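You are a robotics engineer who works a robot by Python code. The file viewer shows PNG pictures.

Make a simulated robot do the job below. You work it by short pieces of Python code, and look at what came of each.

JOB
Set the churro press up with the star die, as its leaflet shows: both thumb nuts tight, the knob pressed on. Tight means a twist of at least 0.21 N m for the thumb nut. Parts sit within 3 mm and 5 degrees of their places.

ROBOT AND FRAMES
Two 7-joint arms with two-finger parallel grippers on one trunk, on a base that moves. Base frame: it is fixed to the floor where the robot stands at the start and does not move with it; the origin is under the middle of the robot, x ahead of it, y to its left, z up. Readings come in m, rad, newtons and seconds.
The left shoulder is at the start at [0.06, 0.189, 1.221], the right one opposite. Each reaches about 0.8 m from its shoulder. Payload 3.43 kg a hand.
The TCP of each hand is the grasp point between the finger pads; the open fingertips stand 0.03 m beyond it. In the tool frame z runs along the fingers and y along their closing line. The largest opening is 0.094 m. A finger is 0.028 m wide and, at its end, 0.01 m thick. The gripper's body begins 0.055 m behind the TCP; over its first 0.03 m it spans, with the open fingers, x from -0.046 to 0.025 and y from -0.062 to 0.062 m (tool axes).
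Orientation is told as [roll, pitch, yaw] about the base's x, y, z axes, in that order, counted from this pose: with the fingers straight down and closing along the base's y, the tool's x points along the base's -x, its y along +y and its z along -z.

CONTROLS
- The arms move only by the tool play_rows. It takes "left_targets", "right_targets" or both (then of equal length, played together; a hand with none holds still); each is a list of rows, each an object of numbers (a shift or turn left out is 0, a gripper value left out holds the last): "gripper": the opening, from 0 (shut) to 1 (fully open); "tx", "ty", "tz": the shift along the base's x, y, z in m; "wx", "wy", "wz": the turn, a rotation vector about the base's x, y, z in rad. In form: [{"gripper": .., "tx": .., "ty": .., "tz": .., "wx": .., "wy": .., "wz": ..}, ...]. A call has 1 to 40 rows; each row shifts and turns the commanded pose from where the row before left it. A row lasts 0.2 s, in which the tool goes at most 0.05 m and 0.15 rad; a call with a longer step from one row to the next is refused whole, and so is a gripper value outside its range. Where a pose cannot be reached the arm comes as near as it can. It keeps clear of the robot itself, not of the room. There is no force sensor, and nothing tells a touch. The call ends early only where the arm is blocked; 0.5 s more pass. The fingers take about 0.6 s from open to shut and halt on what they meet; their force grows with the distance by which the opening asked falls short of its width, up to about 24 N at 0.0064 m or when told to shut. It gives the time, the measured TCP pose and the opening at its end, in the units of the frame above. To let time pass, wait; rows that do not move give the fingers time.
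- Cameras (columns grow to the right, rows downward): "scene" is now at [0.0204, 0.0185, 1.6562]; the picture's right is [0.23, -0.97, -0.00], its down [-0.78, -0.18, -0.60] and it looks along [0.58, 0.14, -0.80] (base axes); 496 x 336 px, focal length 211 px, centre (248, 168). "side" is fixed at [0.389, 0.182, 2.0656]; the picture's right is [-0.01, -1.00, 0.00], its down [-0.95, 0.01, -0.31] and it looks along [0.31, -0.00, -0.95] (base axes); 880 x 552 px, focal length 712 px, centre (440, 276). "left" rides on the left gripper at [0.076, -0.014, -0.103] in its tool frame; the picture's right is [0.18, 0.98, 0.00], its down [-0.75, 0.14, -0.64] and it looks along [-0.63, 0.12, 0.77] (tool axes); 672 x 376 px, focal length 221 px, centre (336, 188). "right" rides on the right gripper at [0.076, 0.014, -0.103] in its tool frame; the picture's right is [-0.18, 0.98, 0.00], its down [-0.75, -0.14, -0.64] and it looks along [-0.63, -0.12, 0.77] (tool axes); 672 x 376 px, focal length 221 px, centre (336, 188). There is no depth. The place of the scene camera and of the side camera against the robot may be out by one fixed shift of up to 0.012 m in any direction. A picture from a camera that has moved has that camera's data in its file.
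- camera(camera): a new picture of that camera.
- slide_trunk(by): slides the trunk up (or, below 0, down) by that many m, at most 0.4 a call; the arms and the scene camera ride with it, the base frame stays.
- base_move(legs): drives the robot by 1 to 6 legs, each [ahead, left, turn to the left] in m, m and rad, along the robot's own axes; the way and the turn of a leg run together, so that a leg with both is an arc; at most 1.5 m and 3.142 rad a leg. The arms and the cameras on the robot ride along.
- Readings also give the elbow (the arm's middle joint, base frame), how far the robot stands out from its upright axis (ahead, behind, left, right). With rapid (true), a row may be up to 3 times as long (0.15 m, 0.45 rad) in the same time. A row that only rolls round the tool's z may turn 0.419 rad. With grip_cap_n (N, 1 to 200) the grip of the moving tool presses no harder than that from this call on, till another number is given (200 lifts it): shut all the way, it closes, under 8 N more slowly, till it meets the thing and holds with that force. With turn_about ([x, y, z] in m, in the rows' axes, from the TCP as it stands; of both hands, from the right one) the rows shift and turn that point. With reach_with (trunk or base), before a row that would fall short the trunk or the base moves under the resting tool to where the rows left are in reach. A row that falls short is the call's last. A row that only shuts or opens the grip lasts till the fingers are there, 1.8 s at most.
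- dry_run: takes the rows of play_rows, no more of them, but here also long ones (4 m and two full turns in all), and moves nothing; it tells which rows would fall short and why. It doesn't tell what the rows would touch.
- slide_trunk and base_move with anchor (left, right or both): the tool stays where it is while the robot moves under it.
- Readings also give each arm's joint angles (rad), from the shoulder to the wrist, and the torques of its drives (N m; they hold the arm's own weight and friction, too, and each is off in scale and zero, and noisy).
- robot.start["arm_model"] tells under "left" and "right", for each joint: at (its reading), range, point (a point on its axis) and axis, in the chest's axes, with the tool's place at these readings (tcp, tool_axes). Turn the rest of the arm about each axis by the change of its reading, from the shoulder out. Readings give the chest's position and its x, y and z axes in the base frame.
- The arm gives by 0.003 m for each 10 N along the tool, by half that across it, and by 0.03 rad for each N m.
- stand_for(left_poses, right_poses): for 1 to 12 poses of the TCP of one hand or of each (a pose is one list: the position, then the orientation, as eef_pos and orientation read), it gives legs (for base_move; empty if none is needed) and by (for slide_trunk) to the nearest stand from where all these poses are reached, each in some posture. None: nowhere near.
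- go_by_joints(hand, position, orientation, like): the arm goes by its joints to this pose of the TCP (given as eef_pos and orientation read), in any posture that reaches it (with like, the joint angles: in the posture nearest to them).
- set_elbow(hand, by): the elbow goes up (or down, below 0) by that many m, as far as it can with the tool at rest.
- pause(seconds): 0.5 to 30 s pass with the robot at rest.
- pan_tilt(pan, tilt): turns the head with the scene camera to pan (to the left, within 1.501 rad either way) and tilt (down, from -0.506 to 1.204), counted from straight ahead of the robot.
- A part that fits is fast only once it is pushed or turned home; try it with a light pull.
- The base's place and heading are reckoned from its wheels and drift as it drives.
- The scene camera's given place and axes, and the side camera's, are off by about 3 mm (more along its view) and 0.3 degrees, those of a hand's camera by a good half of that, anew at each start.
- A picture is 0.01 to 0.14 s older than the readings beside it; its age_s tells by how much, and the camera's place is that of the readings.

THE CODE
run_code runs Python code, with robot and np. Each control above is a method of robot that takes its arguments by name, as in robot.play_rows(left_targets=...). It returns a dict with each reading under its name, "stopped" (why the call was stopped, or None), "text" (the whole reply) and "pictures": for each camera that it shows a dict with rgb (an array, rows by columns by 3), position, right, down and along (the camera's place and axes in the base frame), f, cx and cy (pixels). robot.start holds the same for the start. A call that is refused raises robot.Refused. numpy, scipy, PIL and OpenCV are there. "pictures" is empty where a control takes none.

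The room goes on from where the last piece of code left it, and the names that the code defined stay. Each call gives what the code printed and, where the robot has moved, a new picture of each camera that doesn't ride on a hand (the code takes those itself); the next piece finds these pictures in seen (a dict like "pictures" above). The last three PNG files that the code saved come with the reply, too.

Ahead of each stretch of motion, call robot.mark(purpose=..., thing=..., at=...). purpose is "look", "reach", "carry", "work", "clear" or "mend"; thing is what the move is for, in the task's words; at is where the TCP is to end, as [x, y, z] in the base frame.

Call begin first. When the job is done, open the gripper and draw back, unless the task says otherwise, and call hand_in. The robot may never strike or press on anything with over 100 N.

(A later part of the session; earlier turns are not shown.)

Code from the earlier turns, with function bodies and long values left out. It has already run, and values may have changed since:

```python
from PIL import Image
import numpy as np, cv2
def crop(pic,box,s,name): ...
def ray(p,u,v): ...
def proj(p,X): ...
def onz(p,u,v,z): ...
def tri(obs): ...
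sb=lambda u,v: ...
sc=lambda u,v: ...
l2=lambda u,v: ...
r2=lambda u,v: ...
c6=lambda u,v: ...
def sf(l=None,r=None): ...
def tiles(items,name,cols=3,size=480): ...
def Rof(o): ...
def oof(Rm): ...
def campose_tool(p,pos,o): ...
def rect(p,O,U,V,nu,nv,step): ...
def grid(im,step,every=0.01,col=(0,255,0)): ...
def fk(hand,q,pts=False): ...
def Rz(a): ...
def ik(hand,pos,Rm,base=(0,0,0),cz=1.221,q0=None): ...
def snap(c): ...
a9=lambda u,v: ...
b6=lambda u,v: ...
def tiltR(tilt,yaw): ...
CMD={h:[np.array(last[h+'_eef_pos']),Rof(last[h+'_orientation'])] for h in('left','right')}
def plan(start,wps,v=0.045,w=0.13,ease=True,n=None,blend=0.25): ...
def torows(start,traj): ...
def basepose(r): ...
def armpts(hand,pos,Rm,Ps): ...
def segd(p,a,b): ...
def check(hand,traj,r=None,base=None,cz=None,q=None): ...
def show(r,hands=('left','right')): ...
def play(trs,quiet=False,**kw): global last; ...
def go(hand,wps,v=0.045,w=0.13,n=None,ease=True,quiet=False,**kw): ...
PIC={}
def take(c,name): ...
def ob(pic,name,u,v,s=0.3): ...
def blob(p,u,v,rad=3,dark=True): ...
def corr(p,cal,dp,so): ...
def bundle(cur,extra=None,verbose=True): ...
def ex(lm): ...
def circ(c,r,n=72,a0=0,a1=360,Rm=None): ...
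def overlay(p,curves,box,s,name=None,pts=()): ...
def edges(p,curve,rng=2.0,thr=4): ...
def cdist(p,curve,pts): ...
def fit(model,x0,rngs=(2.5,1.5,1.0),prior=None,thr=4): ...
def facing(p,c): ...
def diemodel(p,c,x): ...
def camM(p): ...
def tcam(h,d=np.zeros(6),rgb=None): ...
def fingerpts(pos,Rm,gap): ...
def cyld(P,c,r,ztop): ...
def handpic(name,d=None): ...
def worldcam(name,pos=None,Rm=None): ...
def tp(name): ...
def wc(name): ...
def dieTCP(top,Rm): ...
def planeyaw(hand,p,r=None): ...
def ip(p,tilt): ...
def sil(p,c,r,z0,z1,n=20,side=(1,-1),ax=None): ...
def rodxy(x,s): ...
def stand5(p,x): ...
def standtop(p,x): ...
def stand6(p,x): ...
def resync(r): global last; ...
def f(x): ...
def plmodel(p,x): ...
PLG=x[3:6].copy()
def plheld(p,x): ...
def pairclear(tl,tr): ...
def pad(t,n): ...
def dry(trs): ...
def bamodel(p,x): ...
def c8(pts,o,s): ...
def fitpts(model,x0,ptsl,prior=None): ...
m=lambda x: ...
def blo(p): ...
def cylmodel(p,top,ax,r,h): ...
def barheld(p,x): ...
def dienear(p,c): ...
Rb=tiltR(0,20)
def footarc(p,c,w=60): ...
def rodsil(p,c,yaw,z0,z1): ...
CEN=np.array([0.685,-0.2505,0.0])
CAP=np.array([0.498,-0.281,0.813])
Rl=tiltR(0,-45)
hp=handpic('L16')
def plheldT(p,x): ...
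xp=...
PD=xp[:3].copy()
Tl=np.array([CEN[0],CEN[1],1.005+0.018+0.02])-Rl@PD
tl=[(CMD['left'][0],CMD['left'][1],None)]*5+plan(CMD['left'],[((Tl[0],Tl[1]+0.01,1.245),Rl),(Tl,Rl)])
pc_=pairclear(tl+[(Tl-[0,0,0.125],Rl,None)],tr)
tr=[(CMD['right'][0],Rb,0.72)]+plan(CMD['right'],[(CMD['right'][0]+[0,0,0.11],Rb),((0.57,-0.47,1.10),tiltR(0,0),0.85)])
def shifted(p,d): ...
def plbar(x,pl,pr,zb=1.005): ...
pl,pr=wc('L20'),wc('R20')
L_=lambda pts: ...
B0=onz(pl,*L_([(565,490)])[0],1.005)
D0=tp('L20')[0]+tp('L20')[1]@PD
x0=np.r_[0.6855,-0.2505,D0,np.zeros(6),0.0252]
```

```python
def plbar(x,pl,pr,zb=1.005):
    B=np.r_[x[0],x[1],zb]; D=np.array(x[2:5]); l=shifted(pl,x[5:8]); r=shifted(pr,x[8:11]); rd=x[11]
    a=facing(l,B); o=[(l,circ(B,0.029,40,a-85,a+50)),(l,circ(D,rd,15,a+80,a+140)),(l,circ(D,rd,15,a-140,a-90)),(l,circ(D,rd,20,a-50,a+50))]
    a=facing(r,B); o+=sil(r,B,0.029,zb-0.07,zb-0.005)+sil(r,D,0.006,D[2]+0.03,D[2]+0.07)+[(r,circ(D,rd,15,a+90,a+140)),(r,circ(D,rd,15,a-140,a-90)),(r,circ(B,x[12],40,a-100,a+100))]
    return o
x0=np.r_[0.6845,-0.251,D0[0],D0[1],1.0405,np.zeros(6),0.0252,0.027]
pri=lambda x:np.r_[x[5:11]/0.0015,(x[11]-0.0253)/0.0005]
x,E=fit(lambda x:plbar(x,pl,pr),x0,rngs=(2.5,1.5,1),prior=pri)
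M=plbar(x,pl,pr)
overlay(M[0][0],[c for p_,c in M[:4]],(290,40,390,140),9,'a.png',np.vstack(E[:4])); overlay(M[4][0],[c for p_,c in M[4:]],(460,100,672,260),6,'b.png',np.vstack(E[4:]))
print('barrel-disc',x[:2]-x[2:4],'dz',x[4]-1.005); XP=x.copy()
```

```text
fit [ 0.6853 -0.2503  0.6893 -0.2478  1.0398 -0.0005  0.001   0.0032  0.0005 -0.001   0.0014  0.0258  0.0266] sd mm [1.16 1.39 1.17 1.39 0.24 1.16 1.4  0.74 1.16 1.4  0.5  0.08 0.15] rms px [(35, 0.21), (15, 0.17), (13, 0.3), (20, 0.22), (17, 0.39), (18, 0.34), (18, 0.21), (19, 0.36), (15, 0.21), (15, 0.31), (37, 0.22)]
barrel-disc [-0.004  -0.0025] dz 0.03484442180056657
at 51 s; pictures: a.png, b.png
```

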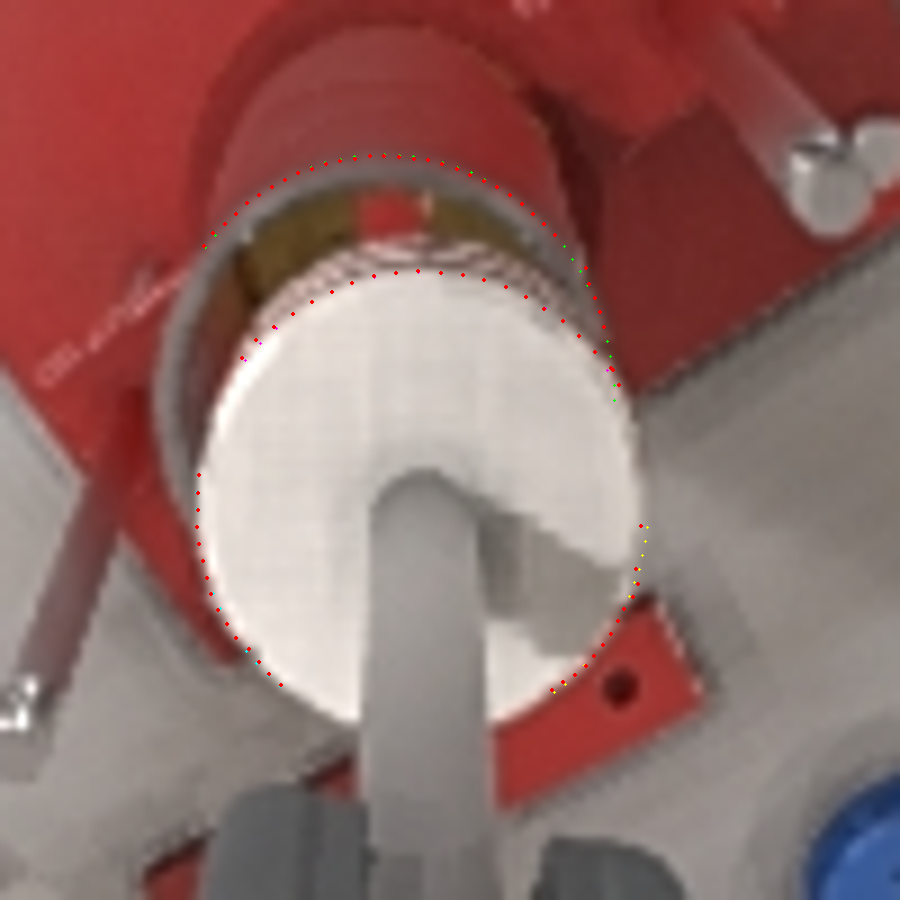

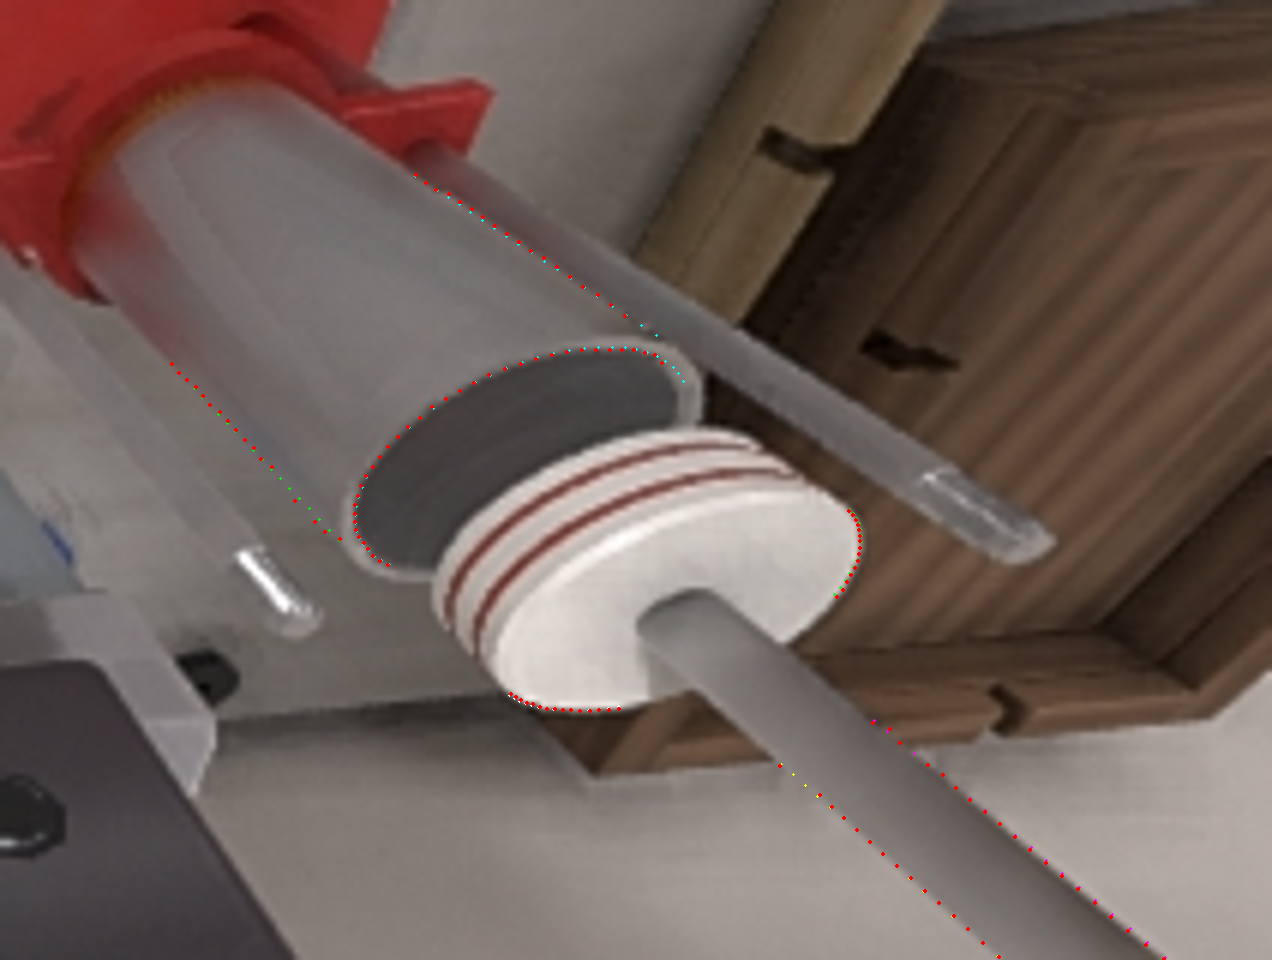

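```python
T=CMD['left'][0]+[-0.004,-0.0025,-0.014]
r=go('left',[(T,Rl)],n=3)
take('left','L21'); take('right','R21'); pl,pr=wc('L21'),wc('R21')
def plbar2(x,pl,pr,zb=1.005):
    B=np.r_[x[0],x[1],zb]; D=np.array(x[2:5]); l=shifted(pl,x[5:8]); r=shifted(pr,x[8:11]); rd=x[11]
    a=facing(l,B); o=[(l,circ(B,0.029,40,a-70,a+60)),(l,circ(D,rd,15,a+80,a+140)),(l,circ(D,rd,15,a-140,a-90)),(l,circ(D,rd,20,a-50,a+50))]
    a=facing(r,B); o+=sil(r,B,0.029,zb-0.07,zb-0.005)+sil(r,D,0.006,D[2]+0.03,D[2]+0.07)+[(r,circ(D,rd,15,a+90,a+140)),(r,circ(D,rd,15,a-140,a-90)),(r,circ(B,x[12],40,a-60,a+60))]
    return o
x0=XP.copy(); x0[2:5]+=[-0.004,-0.0025,-0.014]; x0[8:11]+=wc('R20')['position']-pr['position']
x0[5:8]=x0[2:5]-(tp('L21')[0]+tp('L21')[1]@(tp('L20')[1].T@(XP[2:5]-XP[5:8]-tp('L20')[0])))
pri=lambda x:np.r_[(x[5:11]-x0[5:11])/0.0015,(x[11]-0.0258)/0.0001,(x[12]-0.0266)/0.0001]
x,E=fit(lambda x:plbar2(x,pl,pr),x0,rngs=(2,1.5,1),prior=pri)
M=plbar2(x,pl,pr)
overlay(M[0][0],[c for p_,c in M[:4]],(290,40,390,140),9,'a.png',np.vstack(E[:4])); overlay(M[4][0],[c for p_,c in M[4:]],(460,100,672,260),6,'b.png',np.vstack(E[4:]))
print('barrel-disc',x[:2]-x[2:4],'dz',x[4]-1.005); XP2=x.copy()
```

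```text
left [0.6839, -0.2535, 1.156] [0.005, -0.001, -0.784] gap 0.0116 
  q [-0.646, 0.724, 0.094, 1.646, -0.009, 0.677, 0.087] tq [0.07, -10.35, -8.0, -3.7, 0.04, 0.18, 0.11] elb [0.5539, -0.1019, 1.5507]
  cmd [ 0.6833 -0.255   1.1544] [ 0.      0.     -0.7854]  diff [0.0006 0.0015 0.0016] [ 0.0028 -0.0042  0.0014]
t 52.4 stopped None base [0.2964, -0.0877, -0.224] chest [0.2969, -0.0896, 1.3485]
fit [ 0.6861 -0.2502  0.6848 -0.2503  1.028   0.0005  0.0022  0.0046  0.0014 -0.0007  0.0015  0.026   0.0267] sd mm [1.26 1.09 1.27 1.09 0.25 1.26 1.1  0.85 1.26 1.1  0.46 0.08 0.13] rms px [(34, 0.28), (15, 0.14), (12, 0.43), (20, 0.23), (15, 0.19), (20, 0.23), (18, 0.3), (19, 0.34), (15, 0.4), (15, 0.29), (39, 0.29)]
barrel-disc [0.0012 0.0002] dz 0.0230457239197448
at 52 s; pictures: scene, side, a.png, b.png
```

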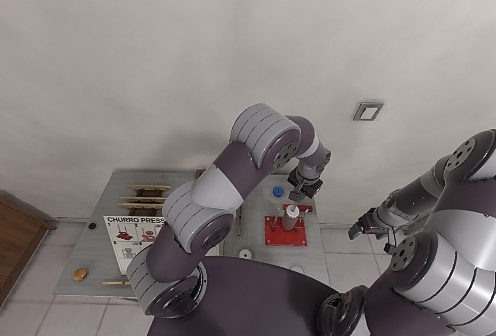

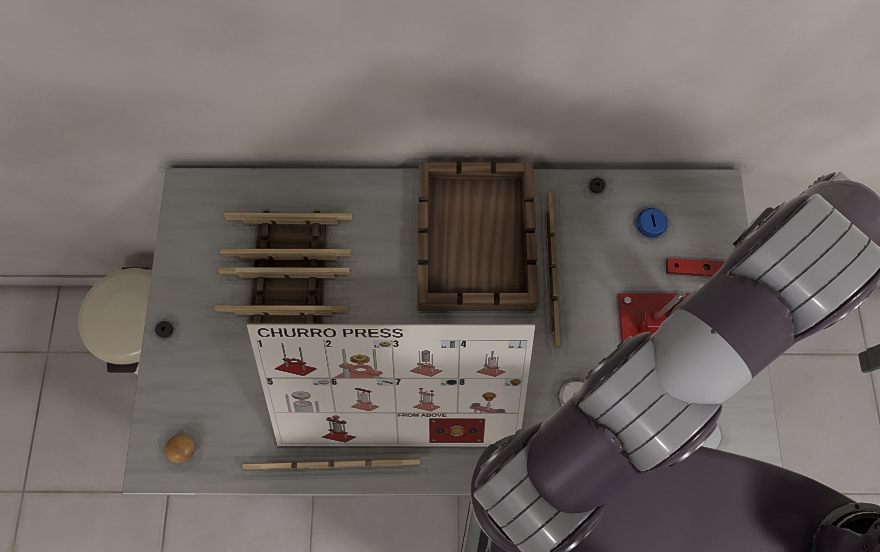

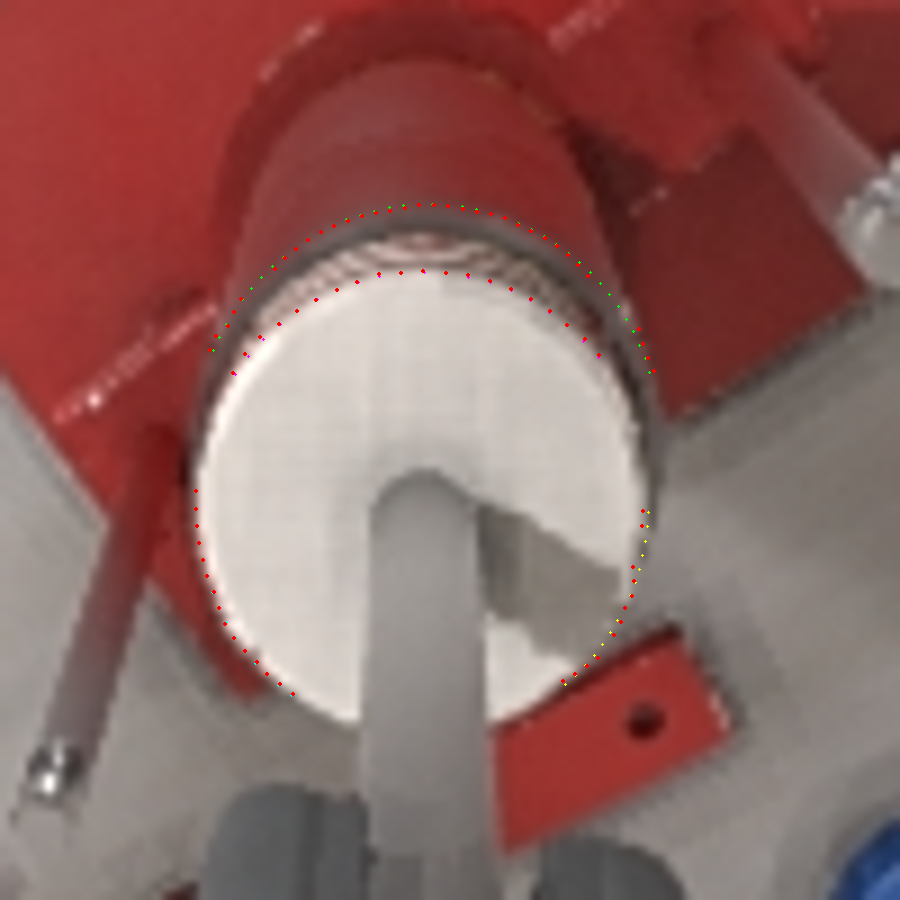

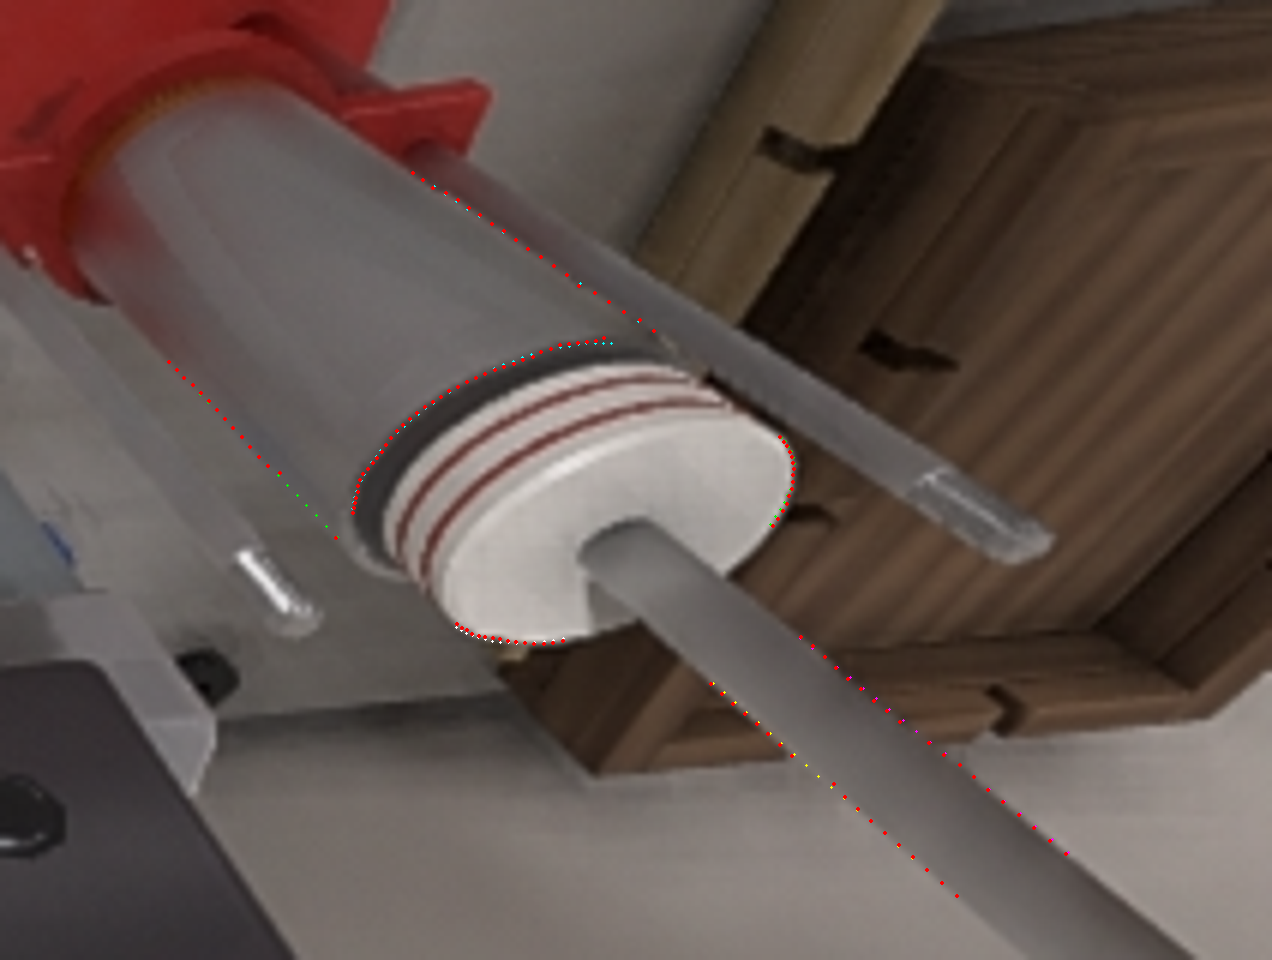

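```python
T=CMD['left'][0]+[0.001,0.0002,-0.013]
r=play({'left':[(T+[0,0,0.012],Rl,None),(T+[0,0,0.008],Rl,None),(T+[0,0,0.004],Rl,None),(T,Rl,None)]})
take('right','R22'); crop(PIC['R22'],(460,100,672,260),6,'b.png')
```

```text
left [0.6842, -0.2541, 1.1423] [0.005, -0.001, -0.784] gap 0.0116 
  q [-0.646, 0.752, 0.105, 1.634, -0.009, 0.649, 0.087] tq [0.21, -11.12, -7.8, -3.21, 0.08, 0.09, 0.05] elb [0.5576, -0.1074, 1.5426]
  cmd [ 0.6843 -0.2548  1.1414] [ 0.      0.     -0.7854]  diff [-0.0001  0.0007  0.0009] [ 0.0028 -0.0042  0.0014]
t 53.5 stopped None base [0.2964, -0.0877, -0.224] chest [0.297, -0.0898, 1.3485]
at 54 s; pictures: scene, side, b.png
```

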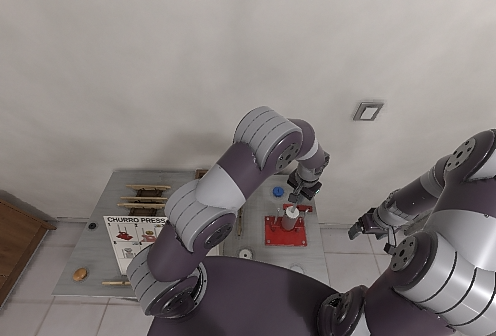

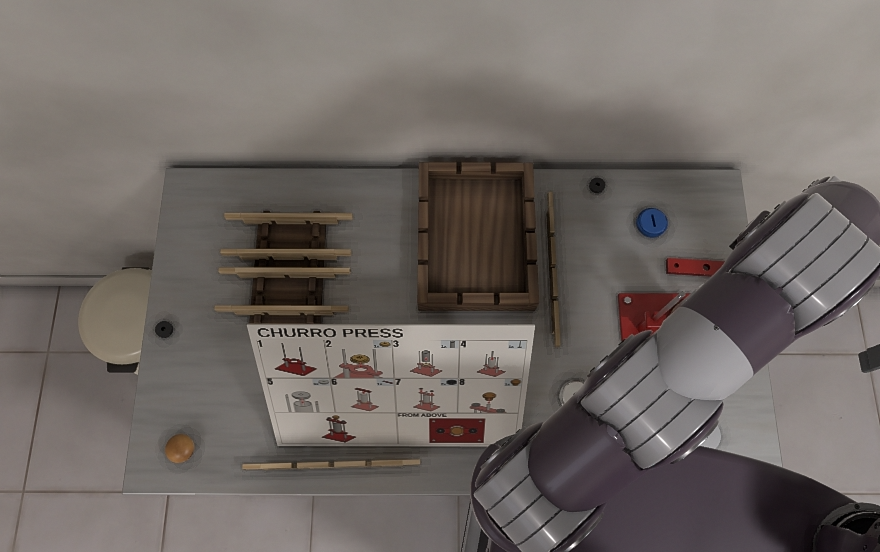

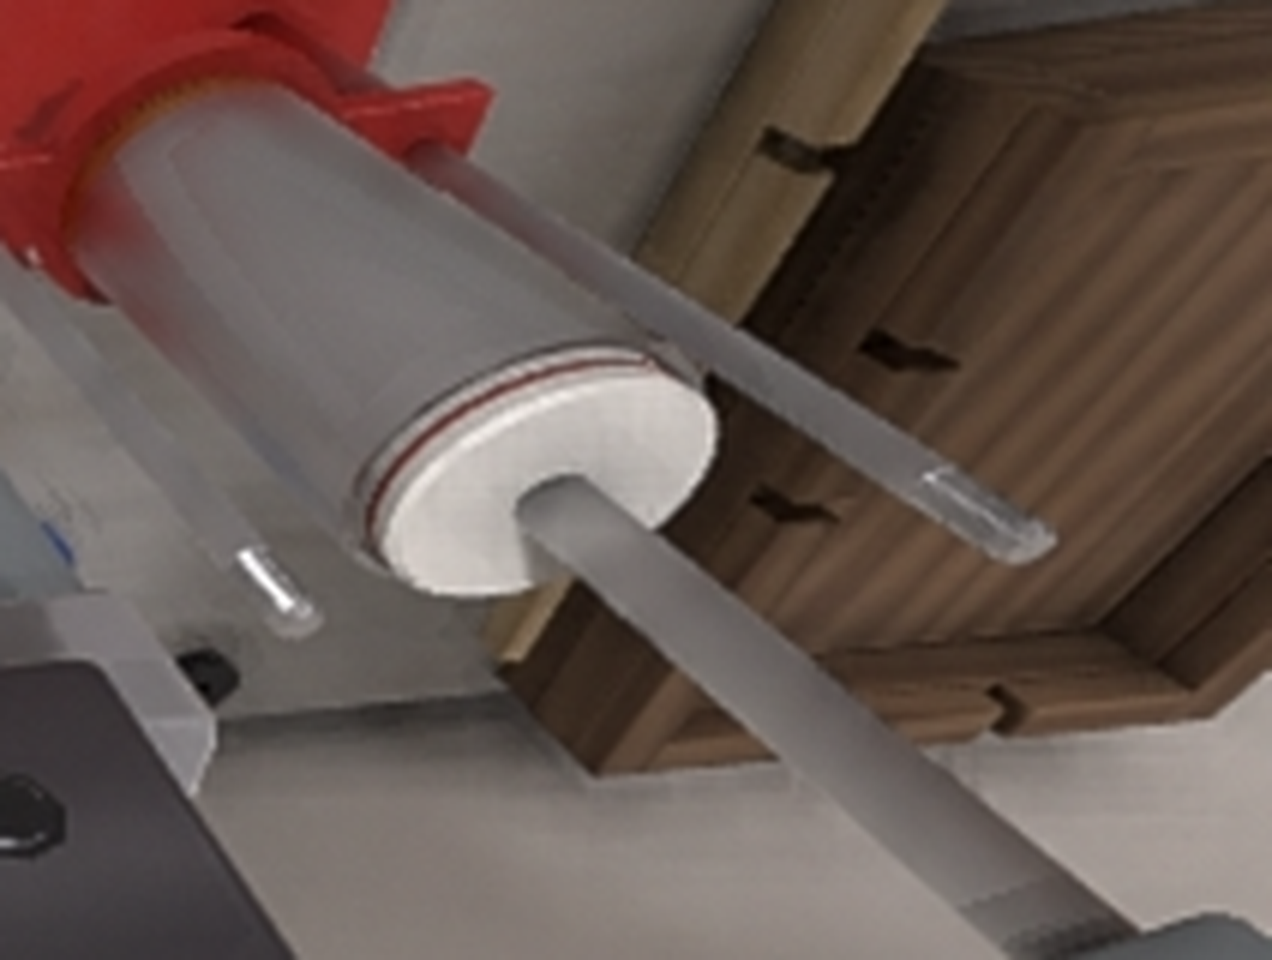

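```python
T=CMD['left'][0].copy(); T[2]=1.0462
tr=plan(CMD['left'],[(T+[0,0,0.008],Rl)],v=0.018)+[(T+[0,0,0.003],Rl,None),(T,Rl,None)]
r=play({'left':tr})
take('right','R23'); crop(PIC['R23'],(460,100,672,260),6,'b.png'); take('left','L23'); crop(PIC['L23'],(250,50,430,230),6,'a.png')
```

```text
left [0.686, -0.2535, 1.0471] [0.005, -0.003, -0.784] gap 0.0116 
  q [-0.644, 0.946, 0.18, 1.539, -0.01, 0.473, 0.087] tq [0.42, -10.59, -7.15, -2.09, 0.2, 0.2, 0.06] elb [0.5827, -0.133, 1.4748]
  cmd [ 0.6843 -0.2548  1.0462] [ 0.      0.     -0.7854]  diff [0.0017 0.0013 0.0009] [ 0.0014 -0.0057  0.0014]
t 55.6 stopped None base [0.2965, -0.0877, -0.224] chest [0.297, -0.0898, 1.3486]
at 56 s; pictures: scene, side, b.png, a.png
```

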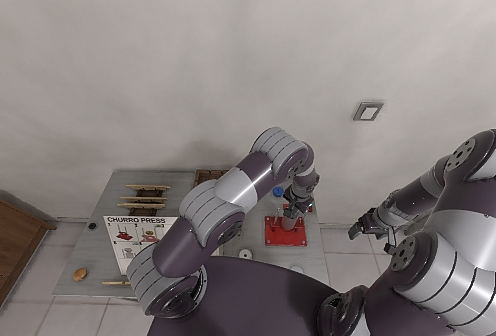

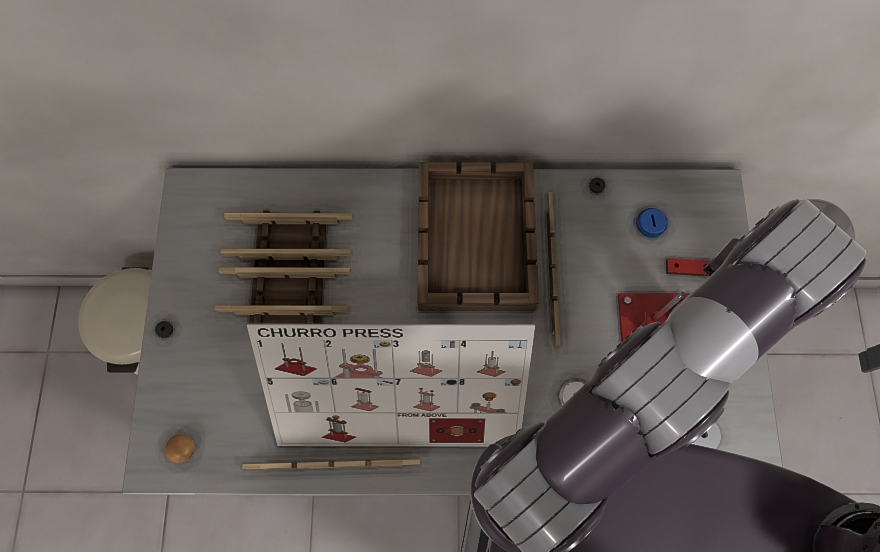

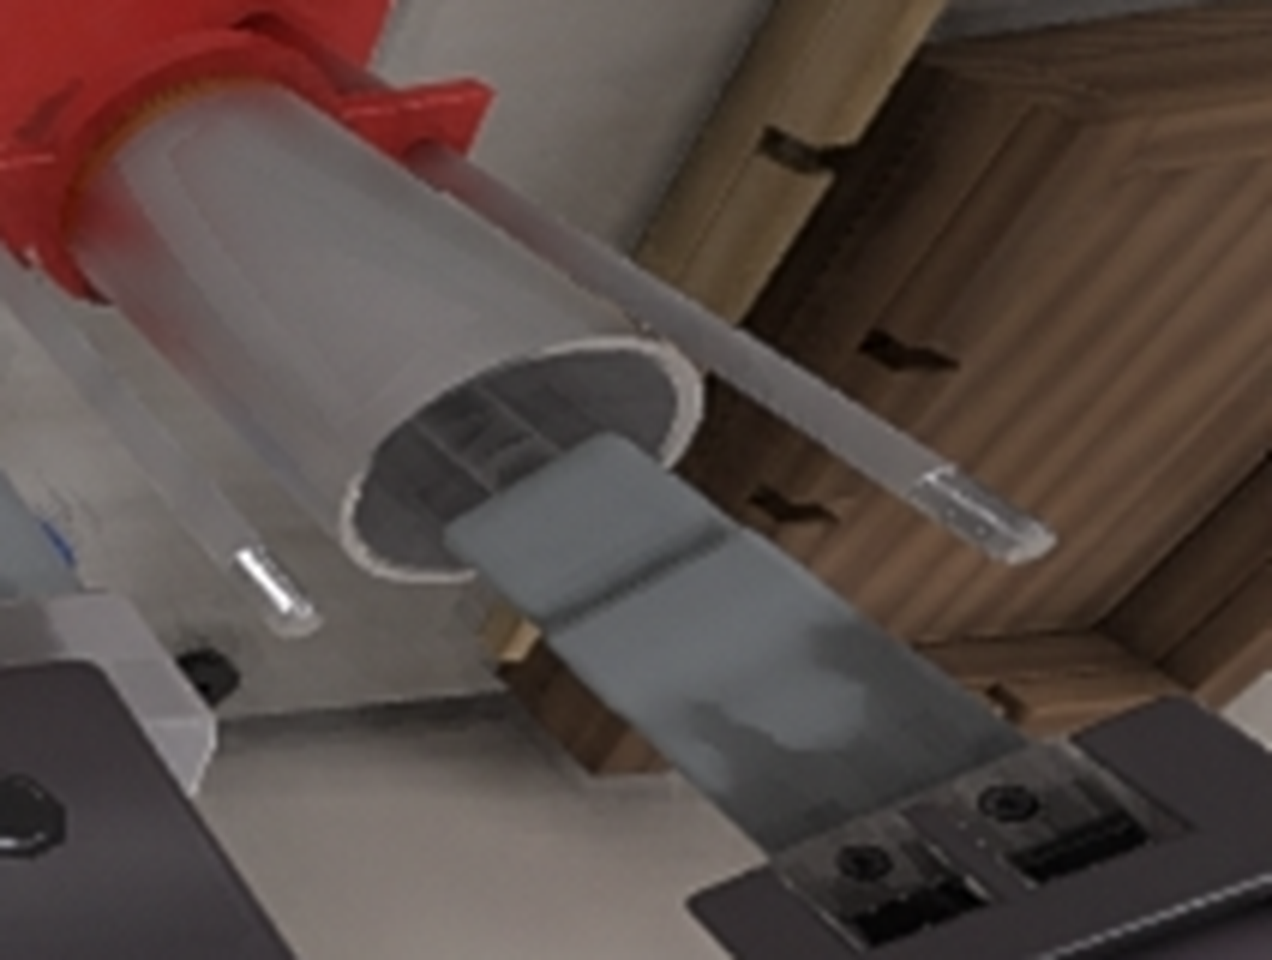

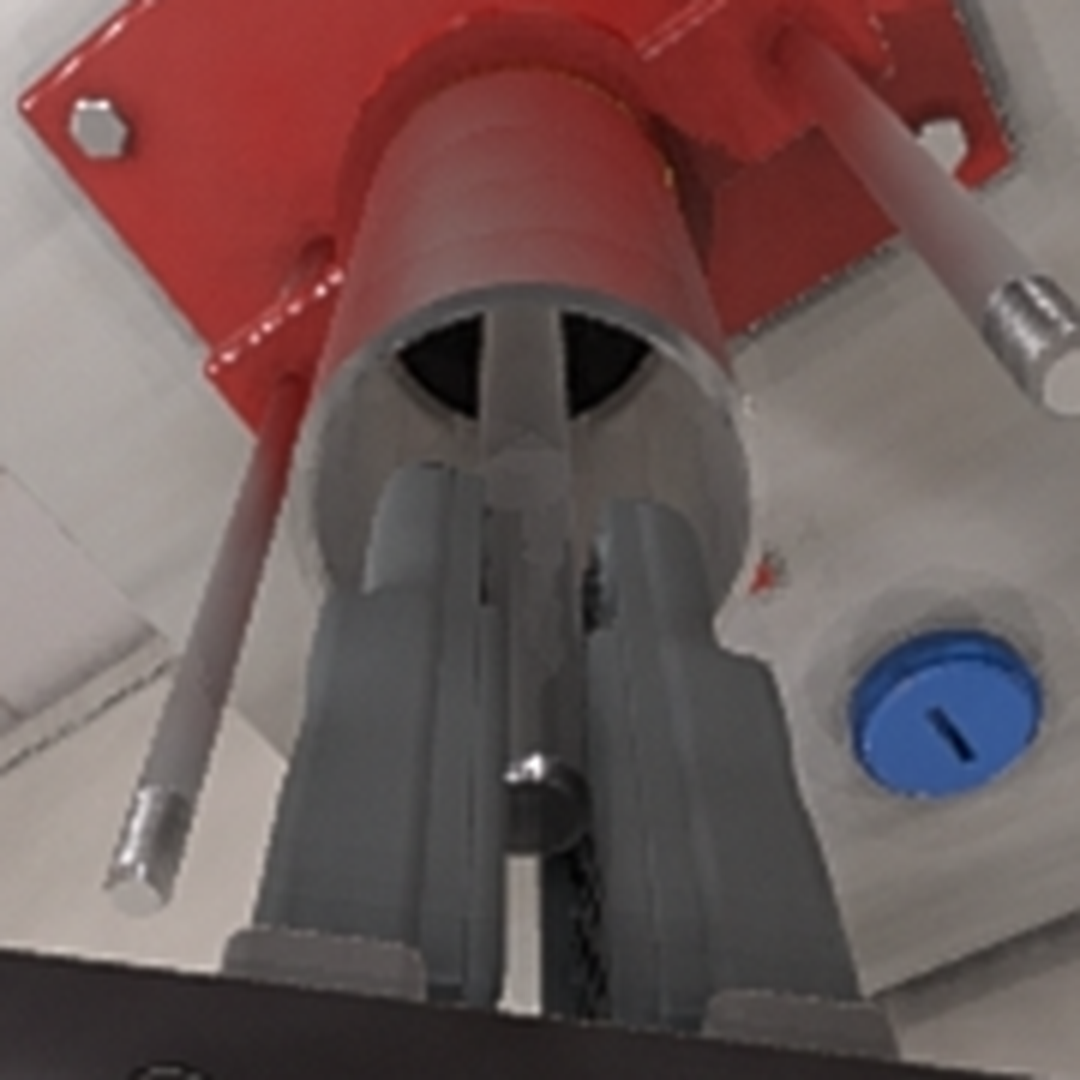

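```python
robot.mark(purpose='clear',thing='plunger',at=[0.64,0.0,1.18])
r=play({'left':[(CMD['left'][0],Rl,0.36)]},quiet=True)
take('left','L24'); crop(PIC['L24'],(250,50,430,230),6,'a.png')
Rc=tiltR(0,10)
tl=plan(CMD['left'],[(CMD['left'][0]+[0,0,0.11],Rl),((0.64,0.0,1.18),tiltR(0,-5))])
tr=[(CMD['right'][0],CMD['right'][1],None)]*4+plan(CMD['right'],[((0.505,-0.33,1.0),Rc),(CAP+[0,0,0.06],Rc)])
pc_=pairclear(tl,tr); print(pc_)
if dry({'left':tl,'right':tr}) and min(pc_)>0.03:
    robot.mark(purpose='reach',thing='cap',at=(CAP+[0,0,0.02]).tolist())
    r=play({'left':tl,'right':tr})
    take('right','R25'); crop(PIC['R25'],(0,0,672,376),2,'b.png'); take('left','L25'); crop(PIC['L25'],(0,0,672,376),2,'c.png')
```

```text
[0.096, 0.096, 0.105, 0.131, 0.156, 0.177, 0.197, 0.217, 0.233, 0.223, 0.198, 0.173, 0.163]
every row is in reach
left [0.6408, 0.0018, 1.1798] [0.001, -0.006, -0.092] gap 0.0334 
  q [-0.112, 0.19, 0.321, 2.306, -0.012, 0.319, 0.251] tq [0.32, -5.66, -5.14, -1.8, 0.15, 0.11, 0.04] elb [0.5261, 0.0406, 1.6306]
  cmd [0.64 0.   1.18] [ 0.      0.     -0.0873]  diff [ 0.0008  0.0018 -0.0002] [ 0.0005 -0.0061 -0.0047]
right [0.4982, -0.2808, 0.8736] [-0.001, 0.001, 0.175] gap 0.0804 
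  q [-0.243, 1.119, 0.806, 1.705, 0.005, -0.487, -0.155] tq [-0.19, -12.05, -3.37, 1.45, 0.09, -0.03, -0.06] elb [0.5924, -0.2765, 1.3328]
  cmd [ 0.498 -0.281  0.873] [0.     0.     0.1745]  diff [0.0002 0.0002 0.0006] [-0.0012  0.0008  0.0005]
t 59.8 stopped None base [0.2964, -0.0877, -0.224] chest [0.2976, -0.0873, 1.3529]
at 60 s; pictures: scene, side, a.png, b.png, c.png
```

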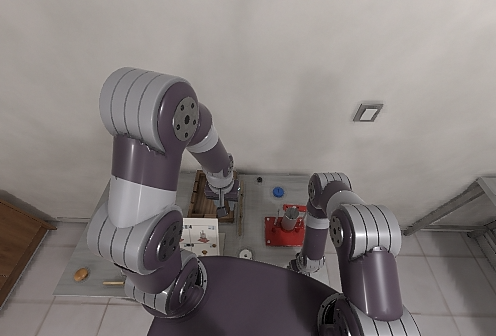

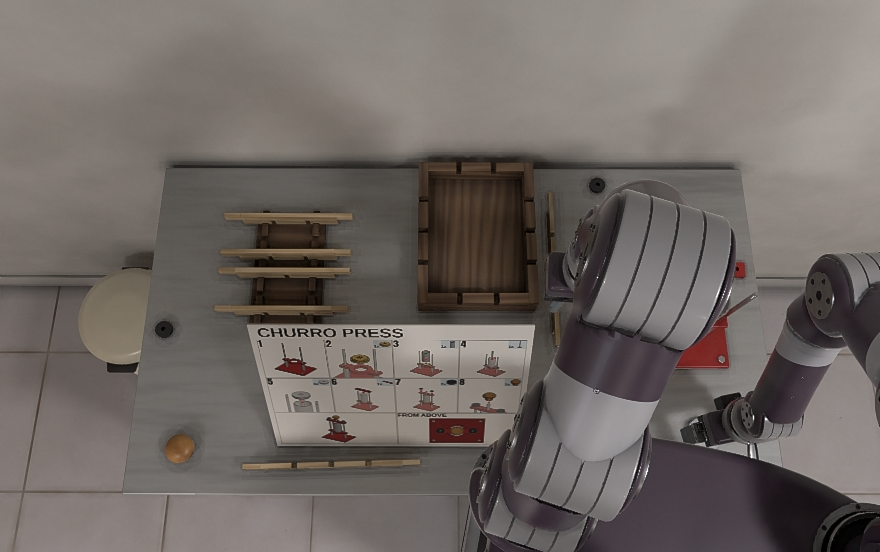

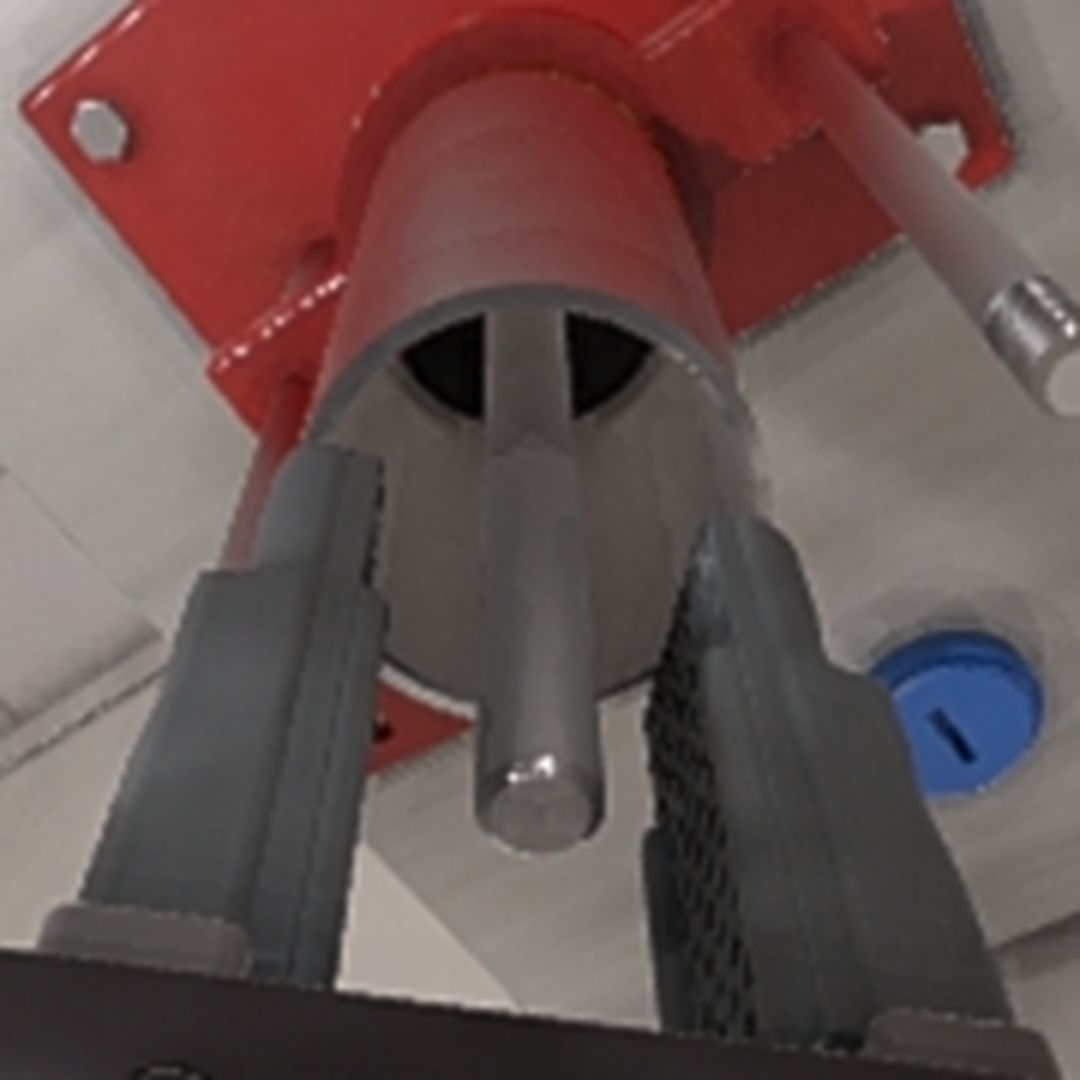

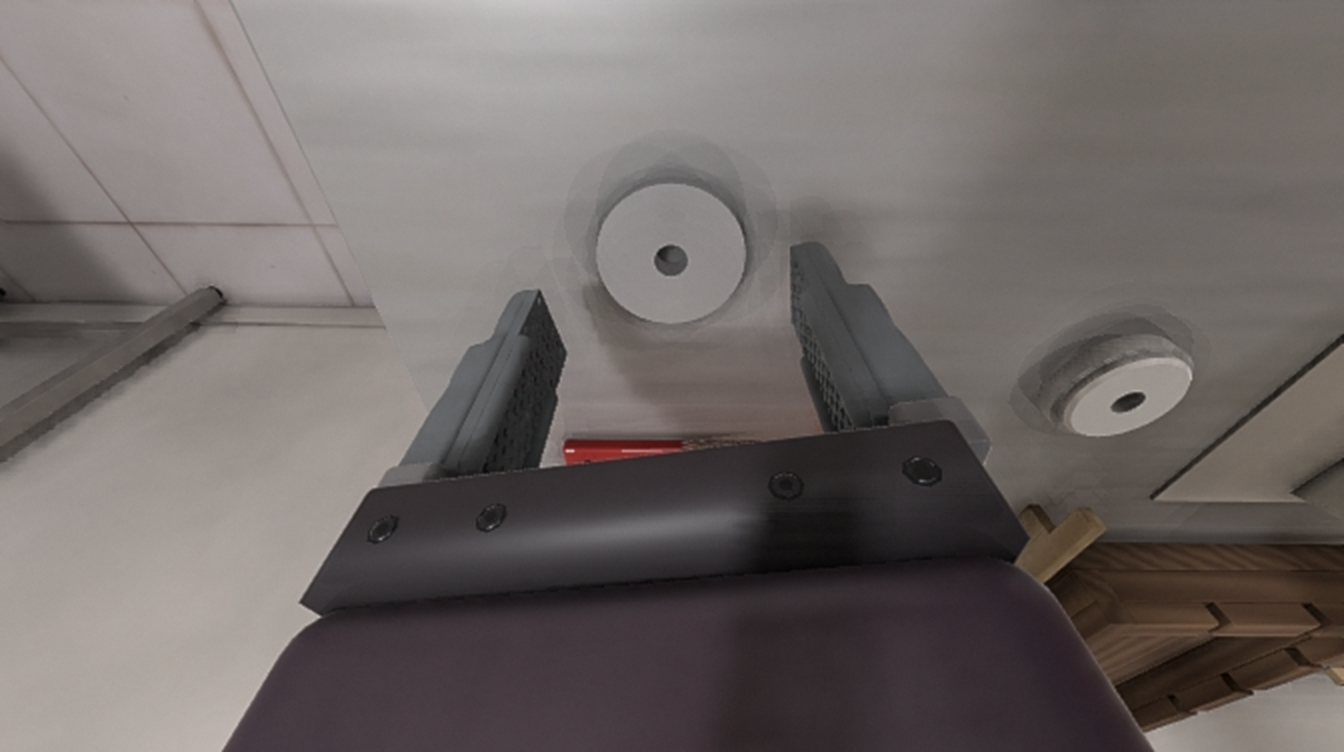

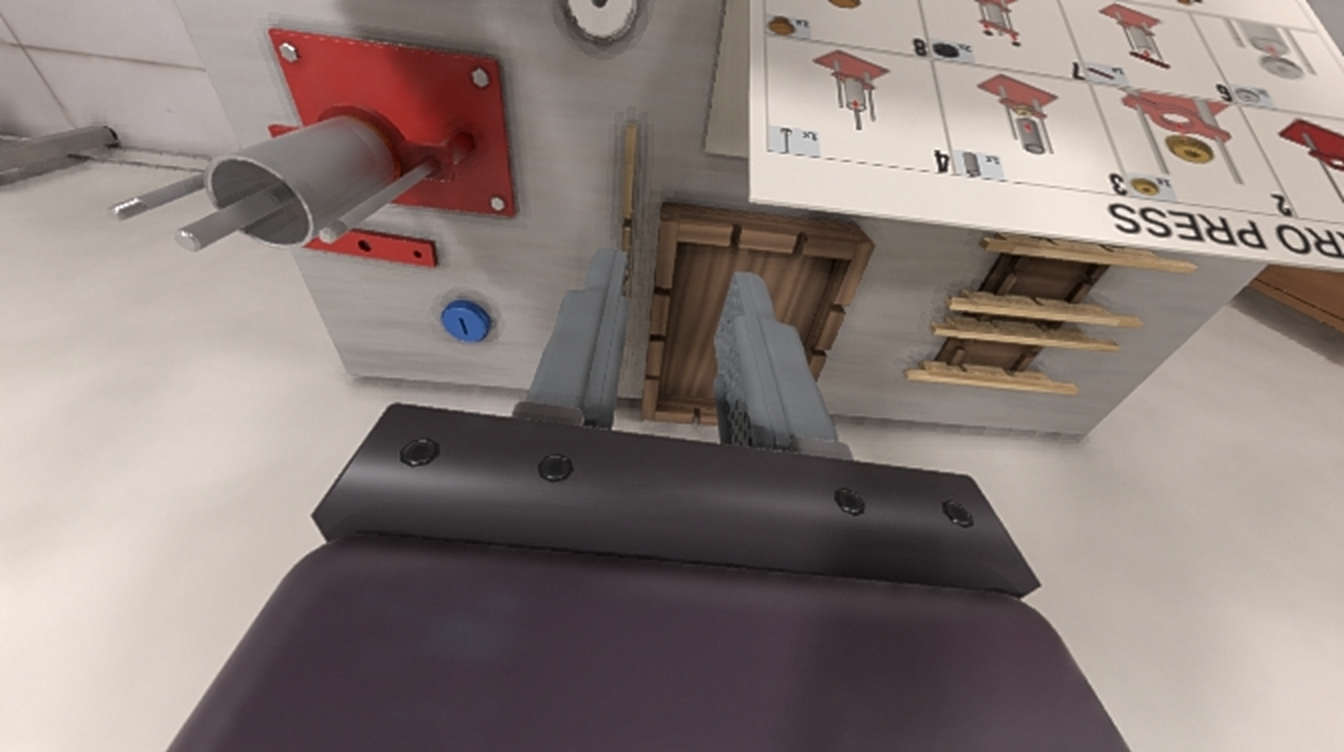

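```python
p=wc('R25')
def capm(p,x): return [(p,circ(x[:3],x[3],72)),(p,circ(x[:3],x[4],24))]
c0=onz(p,335.5,130,0.813)
x,E=fit(lambda x:capm(p,x),np.r_[c0,0.029,0.0066],rngs=(2,1.5,1),prior=lambda x:(x[3]-0.029)/0.0001)
overlay(p,[c for _,c in capm(p,x)]+[circ(x[:3]-[0,0,0.007],x[3])],(285,70,385,175),9,'a.png',np.vstack(E))
print(x[:3]-tp('R25')[0]); XC=x.copy()
Image.fromarray(PIC['L25']['rgb'][0:70,590:672][::-1,::-1]).resize((984,840),Image.BICUBIC).save('b.png')
```

```text
fit [ 0.497  -0.2805  0.8144  0.029   0.0064] sd mm [0.28 0.04 0.58 0.1  0.06] rms px [(72, 0.1), (24, 0.08)]
[-0.0012  0.0003 -0.0592]
at 60 s; pictures: a.png, b.png
```

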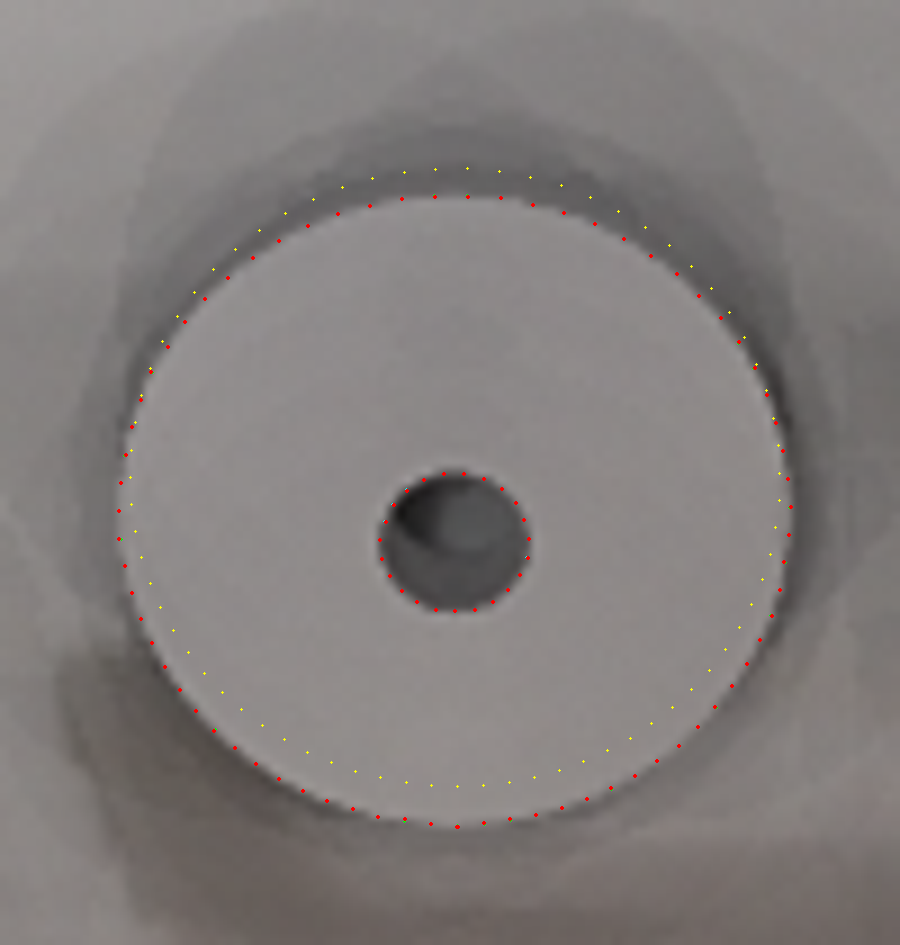

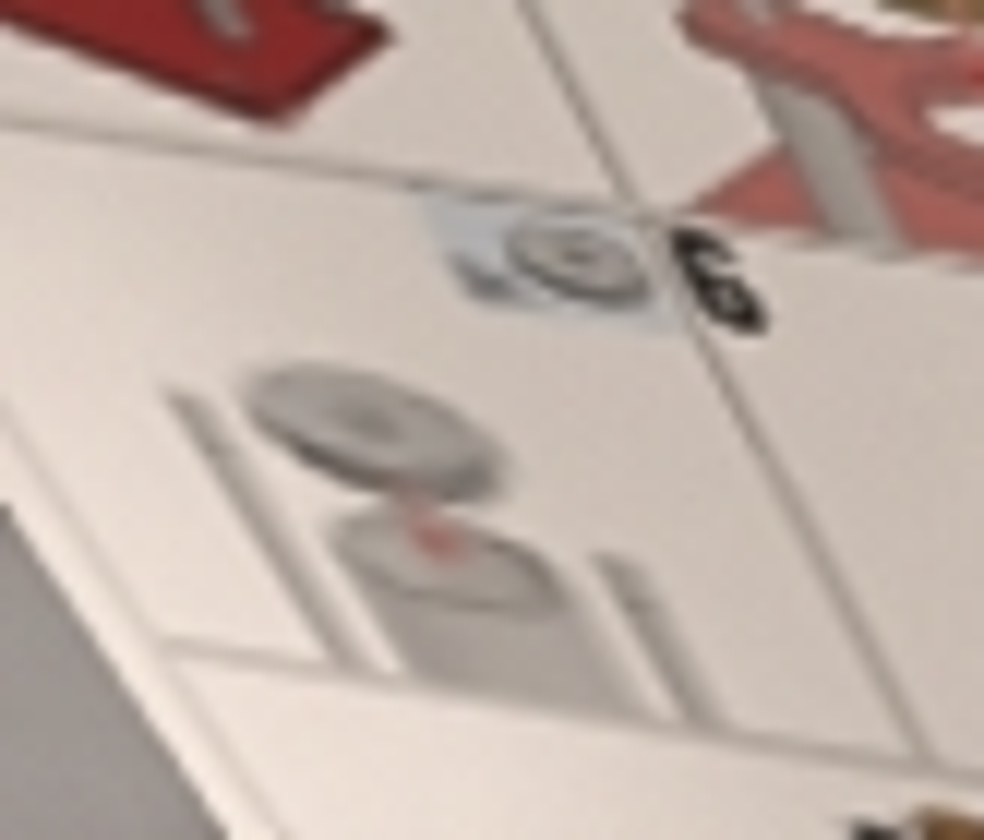

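```python
T=CMD['right'][0]+[-0.001,0.0003,-0.038]
tr=plan(CMD['right'],[(T,Rc,0.76)],n=3)+[(T,Rc,0.0)]
r=play({'right':tr})
take('right','R26'); hp=handpic('R26')
def capT(p,x): return [(p,circ(x[:3],0.029,30,-60,60)),(p,circ(x[:3],0.029,30,120,240)),(p,circ(x[:3],0.0064,24))]
x,E=fit(lambda x:capT(hp,x),[0,0,0.0215],rngs=(3,2,1))
overlay(hp,[c for _,c in capT(hp,x)],(270,90,400,210),8,'a.png',np.vstack(E)); CAPT=x.copy()
```

```text
right [0.496, -0.2807, 0.8361] [-0.002, -0.003, 0.172] gap 0.0568 
  q [-0.239, 1.258, 0.794, 1.571, 0.005, -0.485, -0.159] tq [0.12, -12.29, -3.02, 1.38, 0.06, -0.02, -0.06] elb [0.5903, -0.2766, 1.2992]
  cmd [ 0.497  -0.2807  0.835 ] [0.     0.     0.1745]  diff [-0.001   0.      0.0011] [-0.0015 -0.0033 -0.0025]
t 61.7 stopped None base [0.2964, -0.0877, -0.224] chest [0.2976, -0.0872, 1.3528]
fit [-0.0003 -0.0003  0.0208] sd mm [0.02 0.02 0.  ] rms px [(30, 0.08), (30, 0.08), (24, 0.11)]
at 62 s; pictures: scene, side, a.png
```

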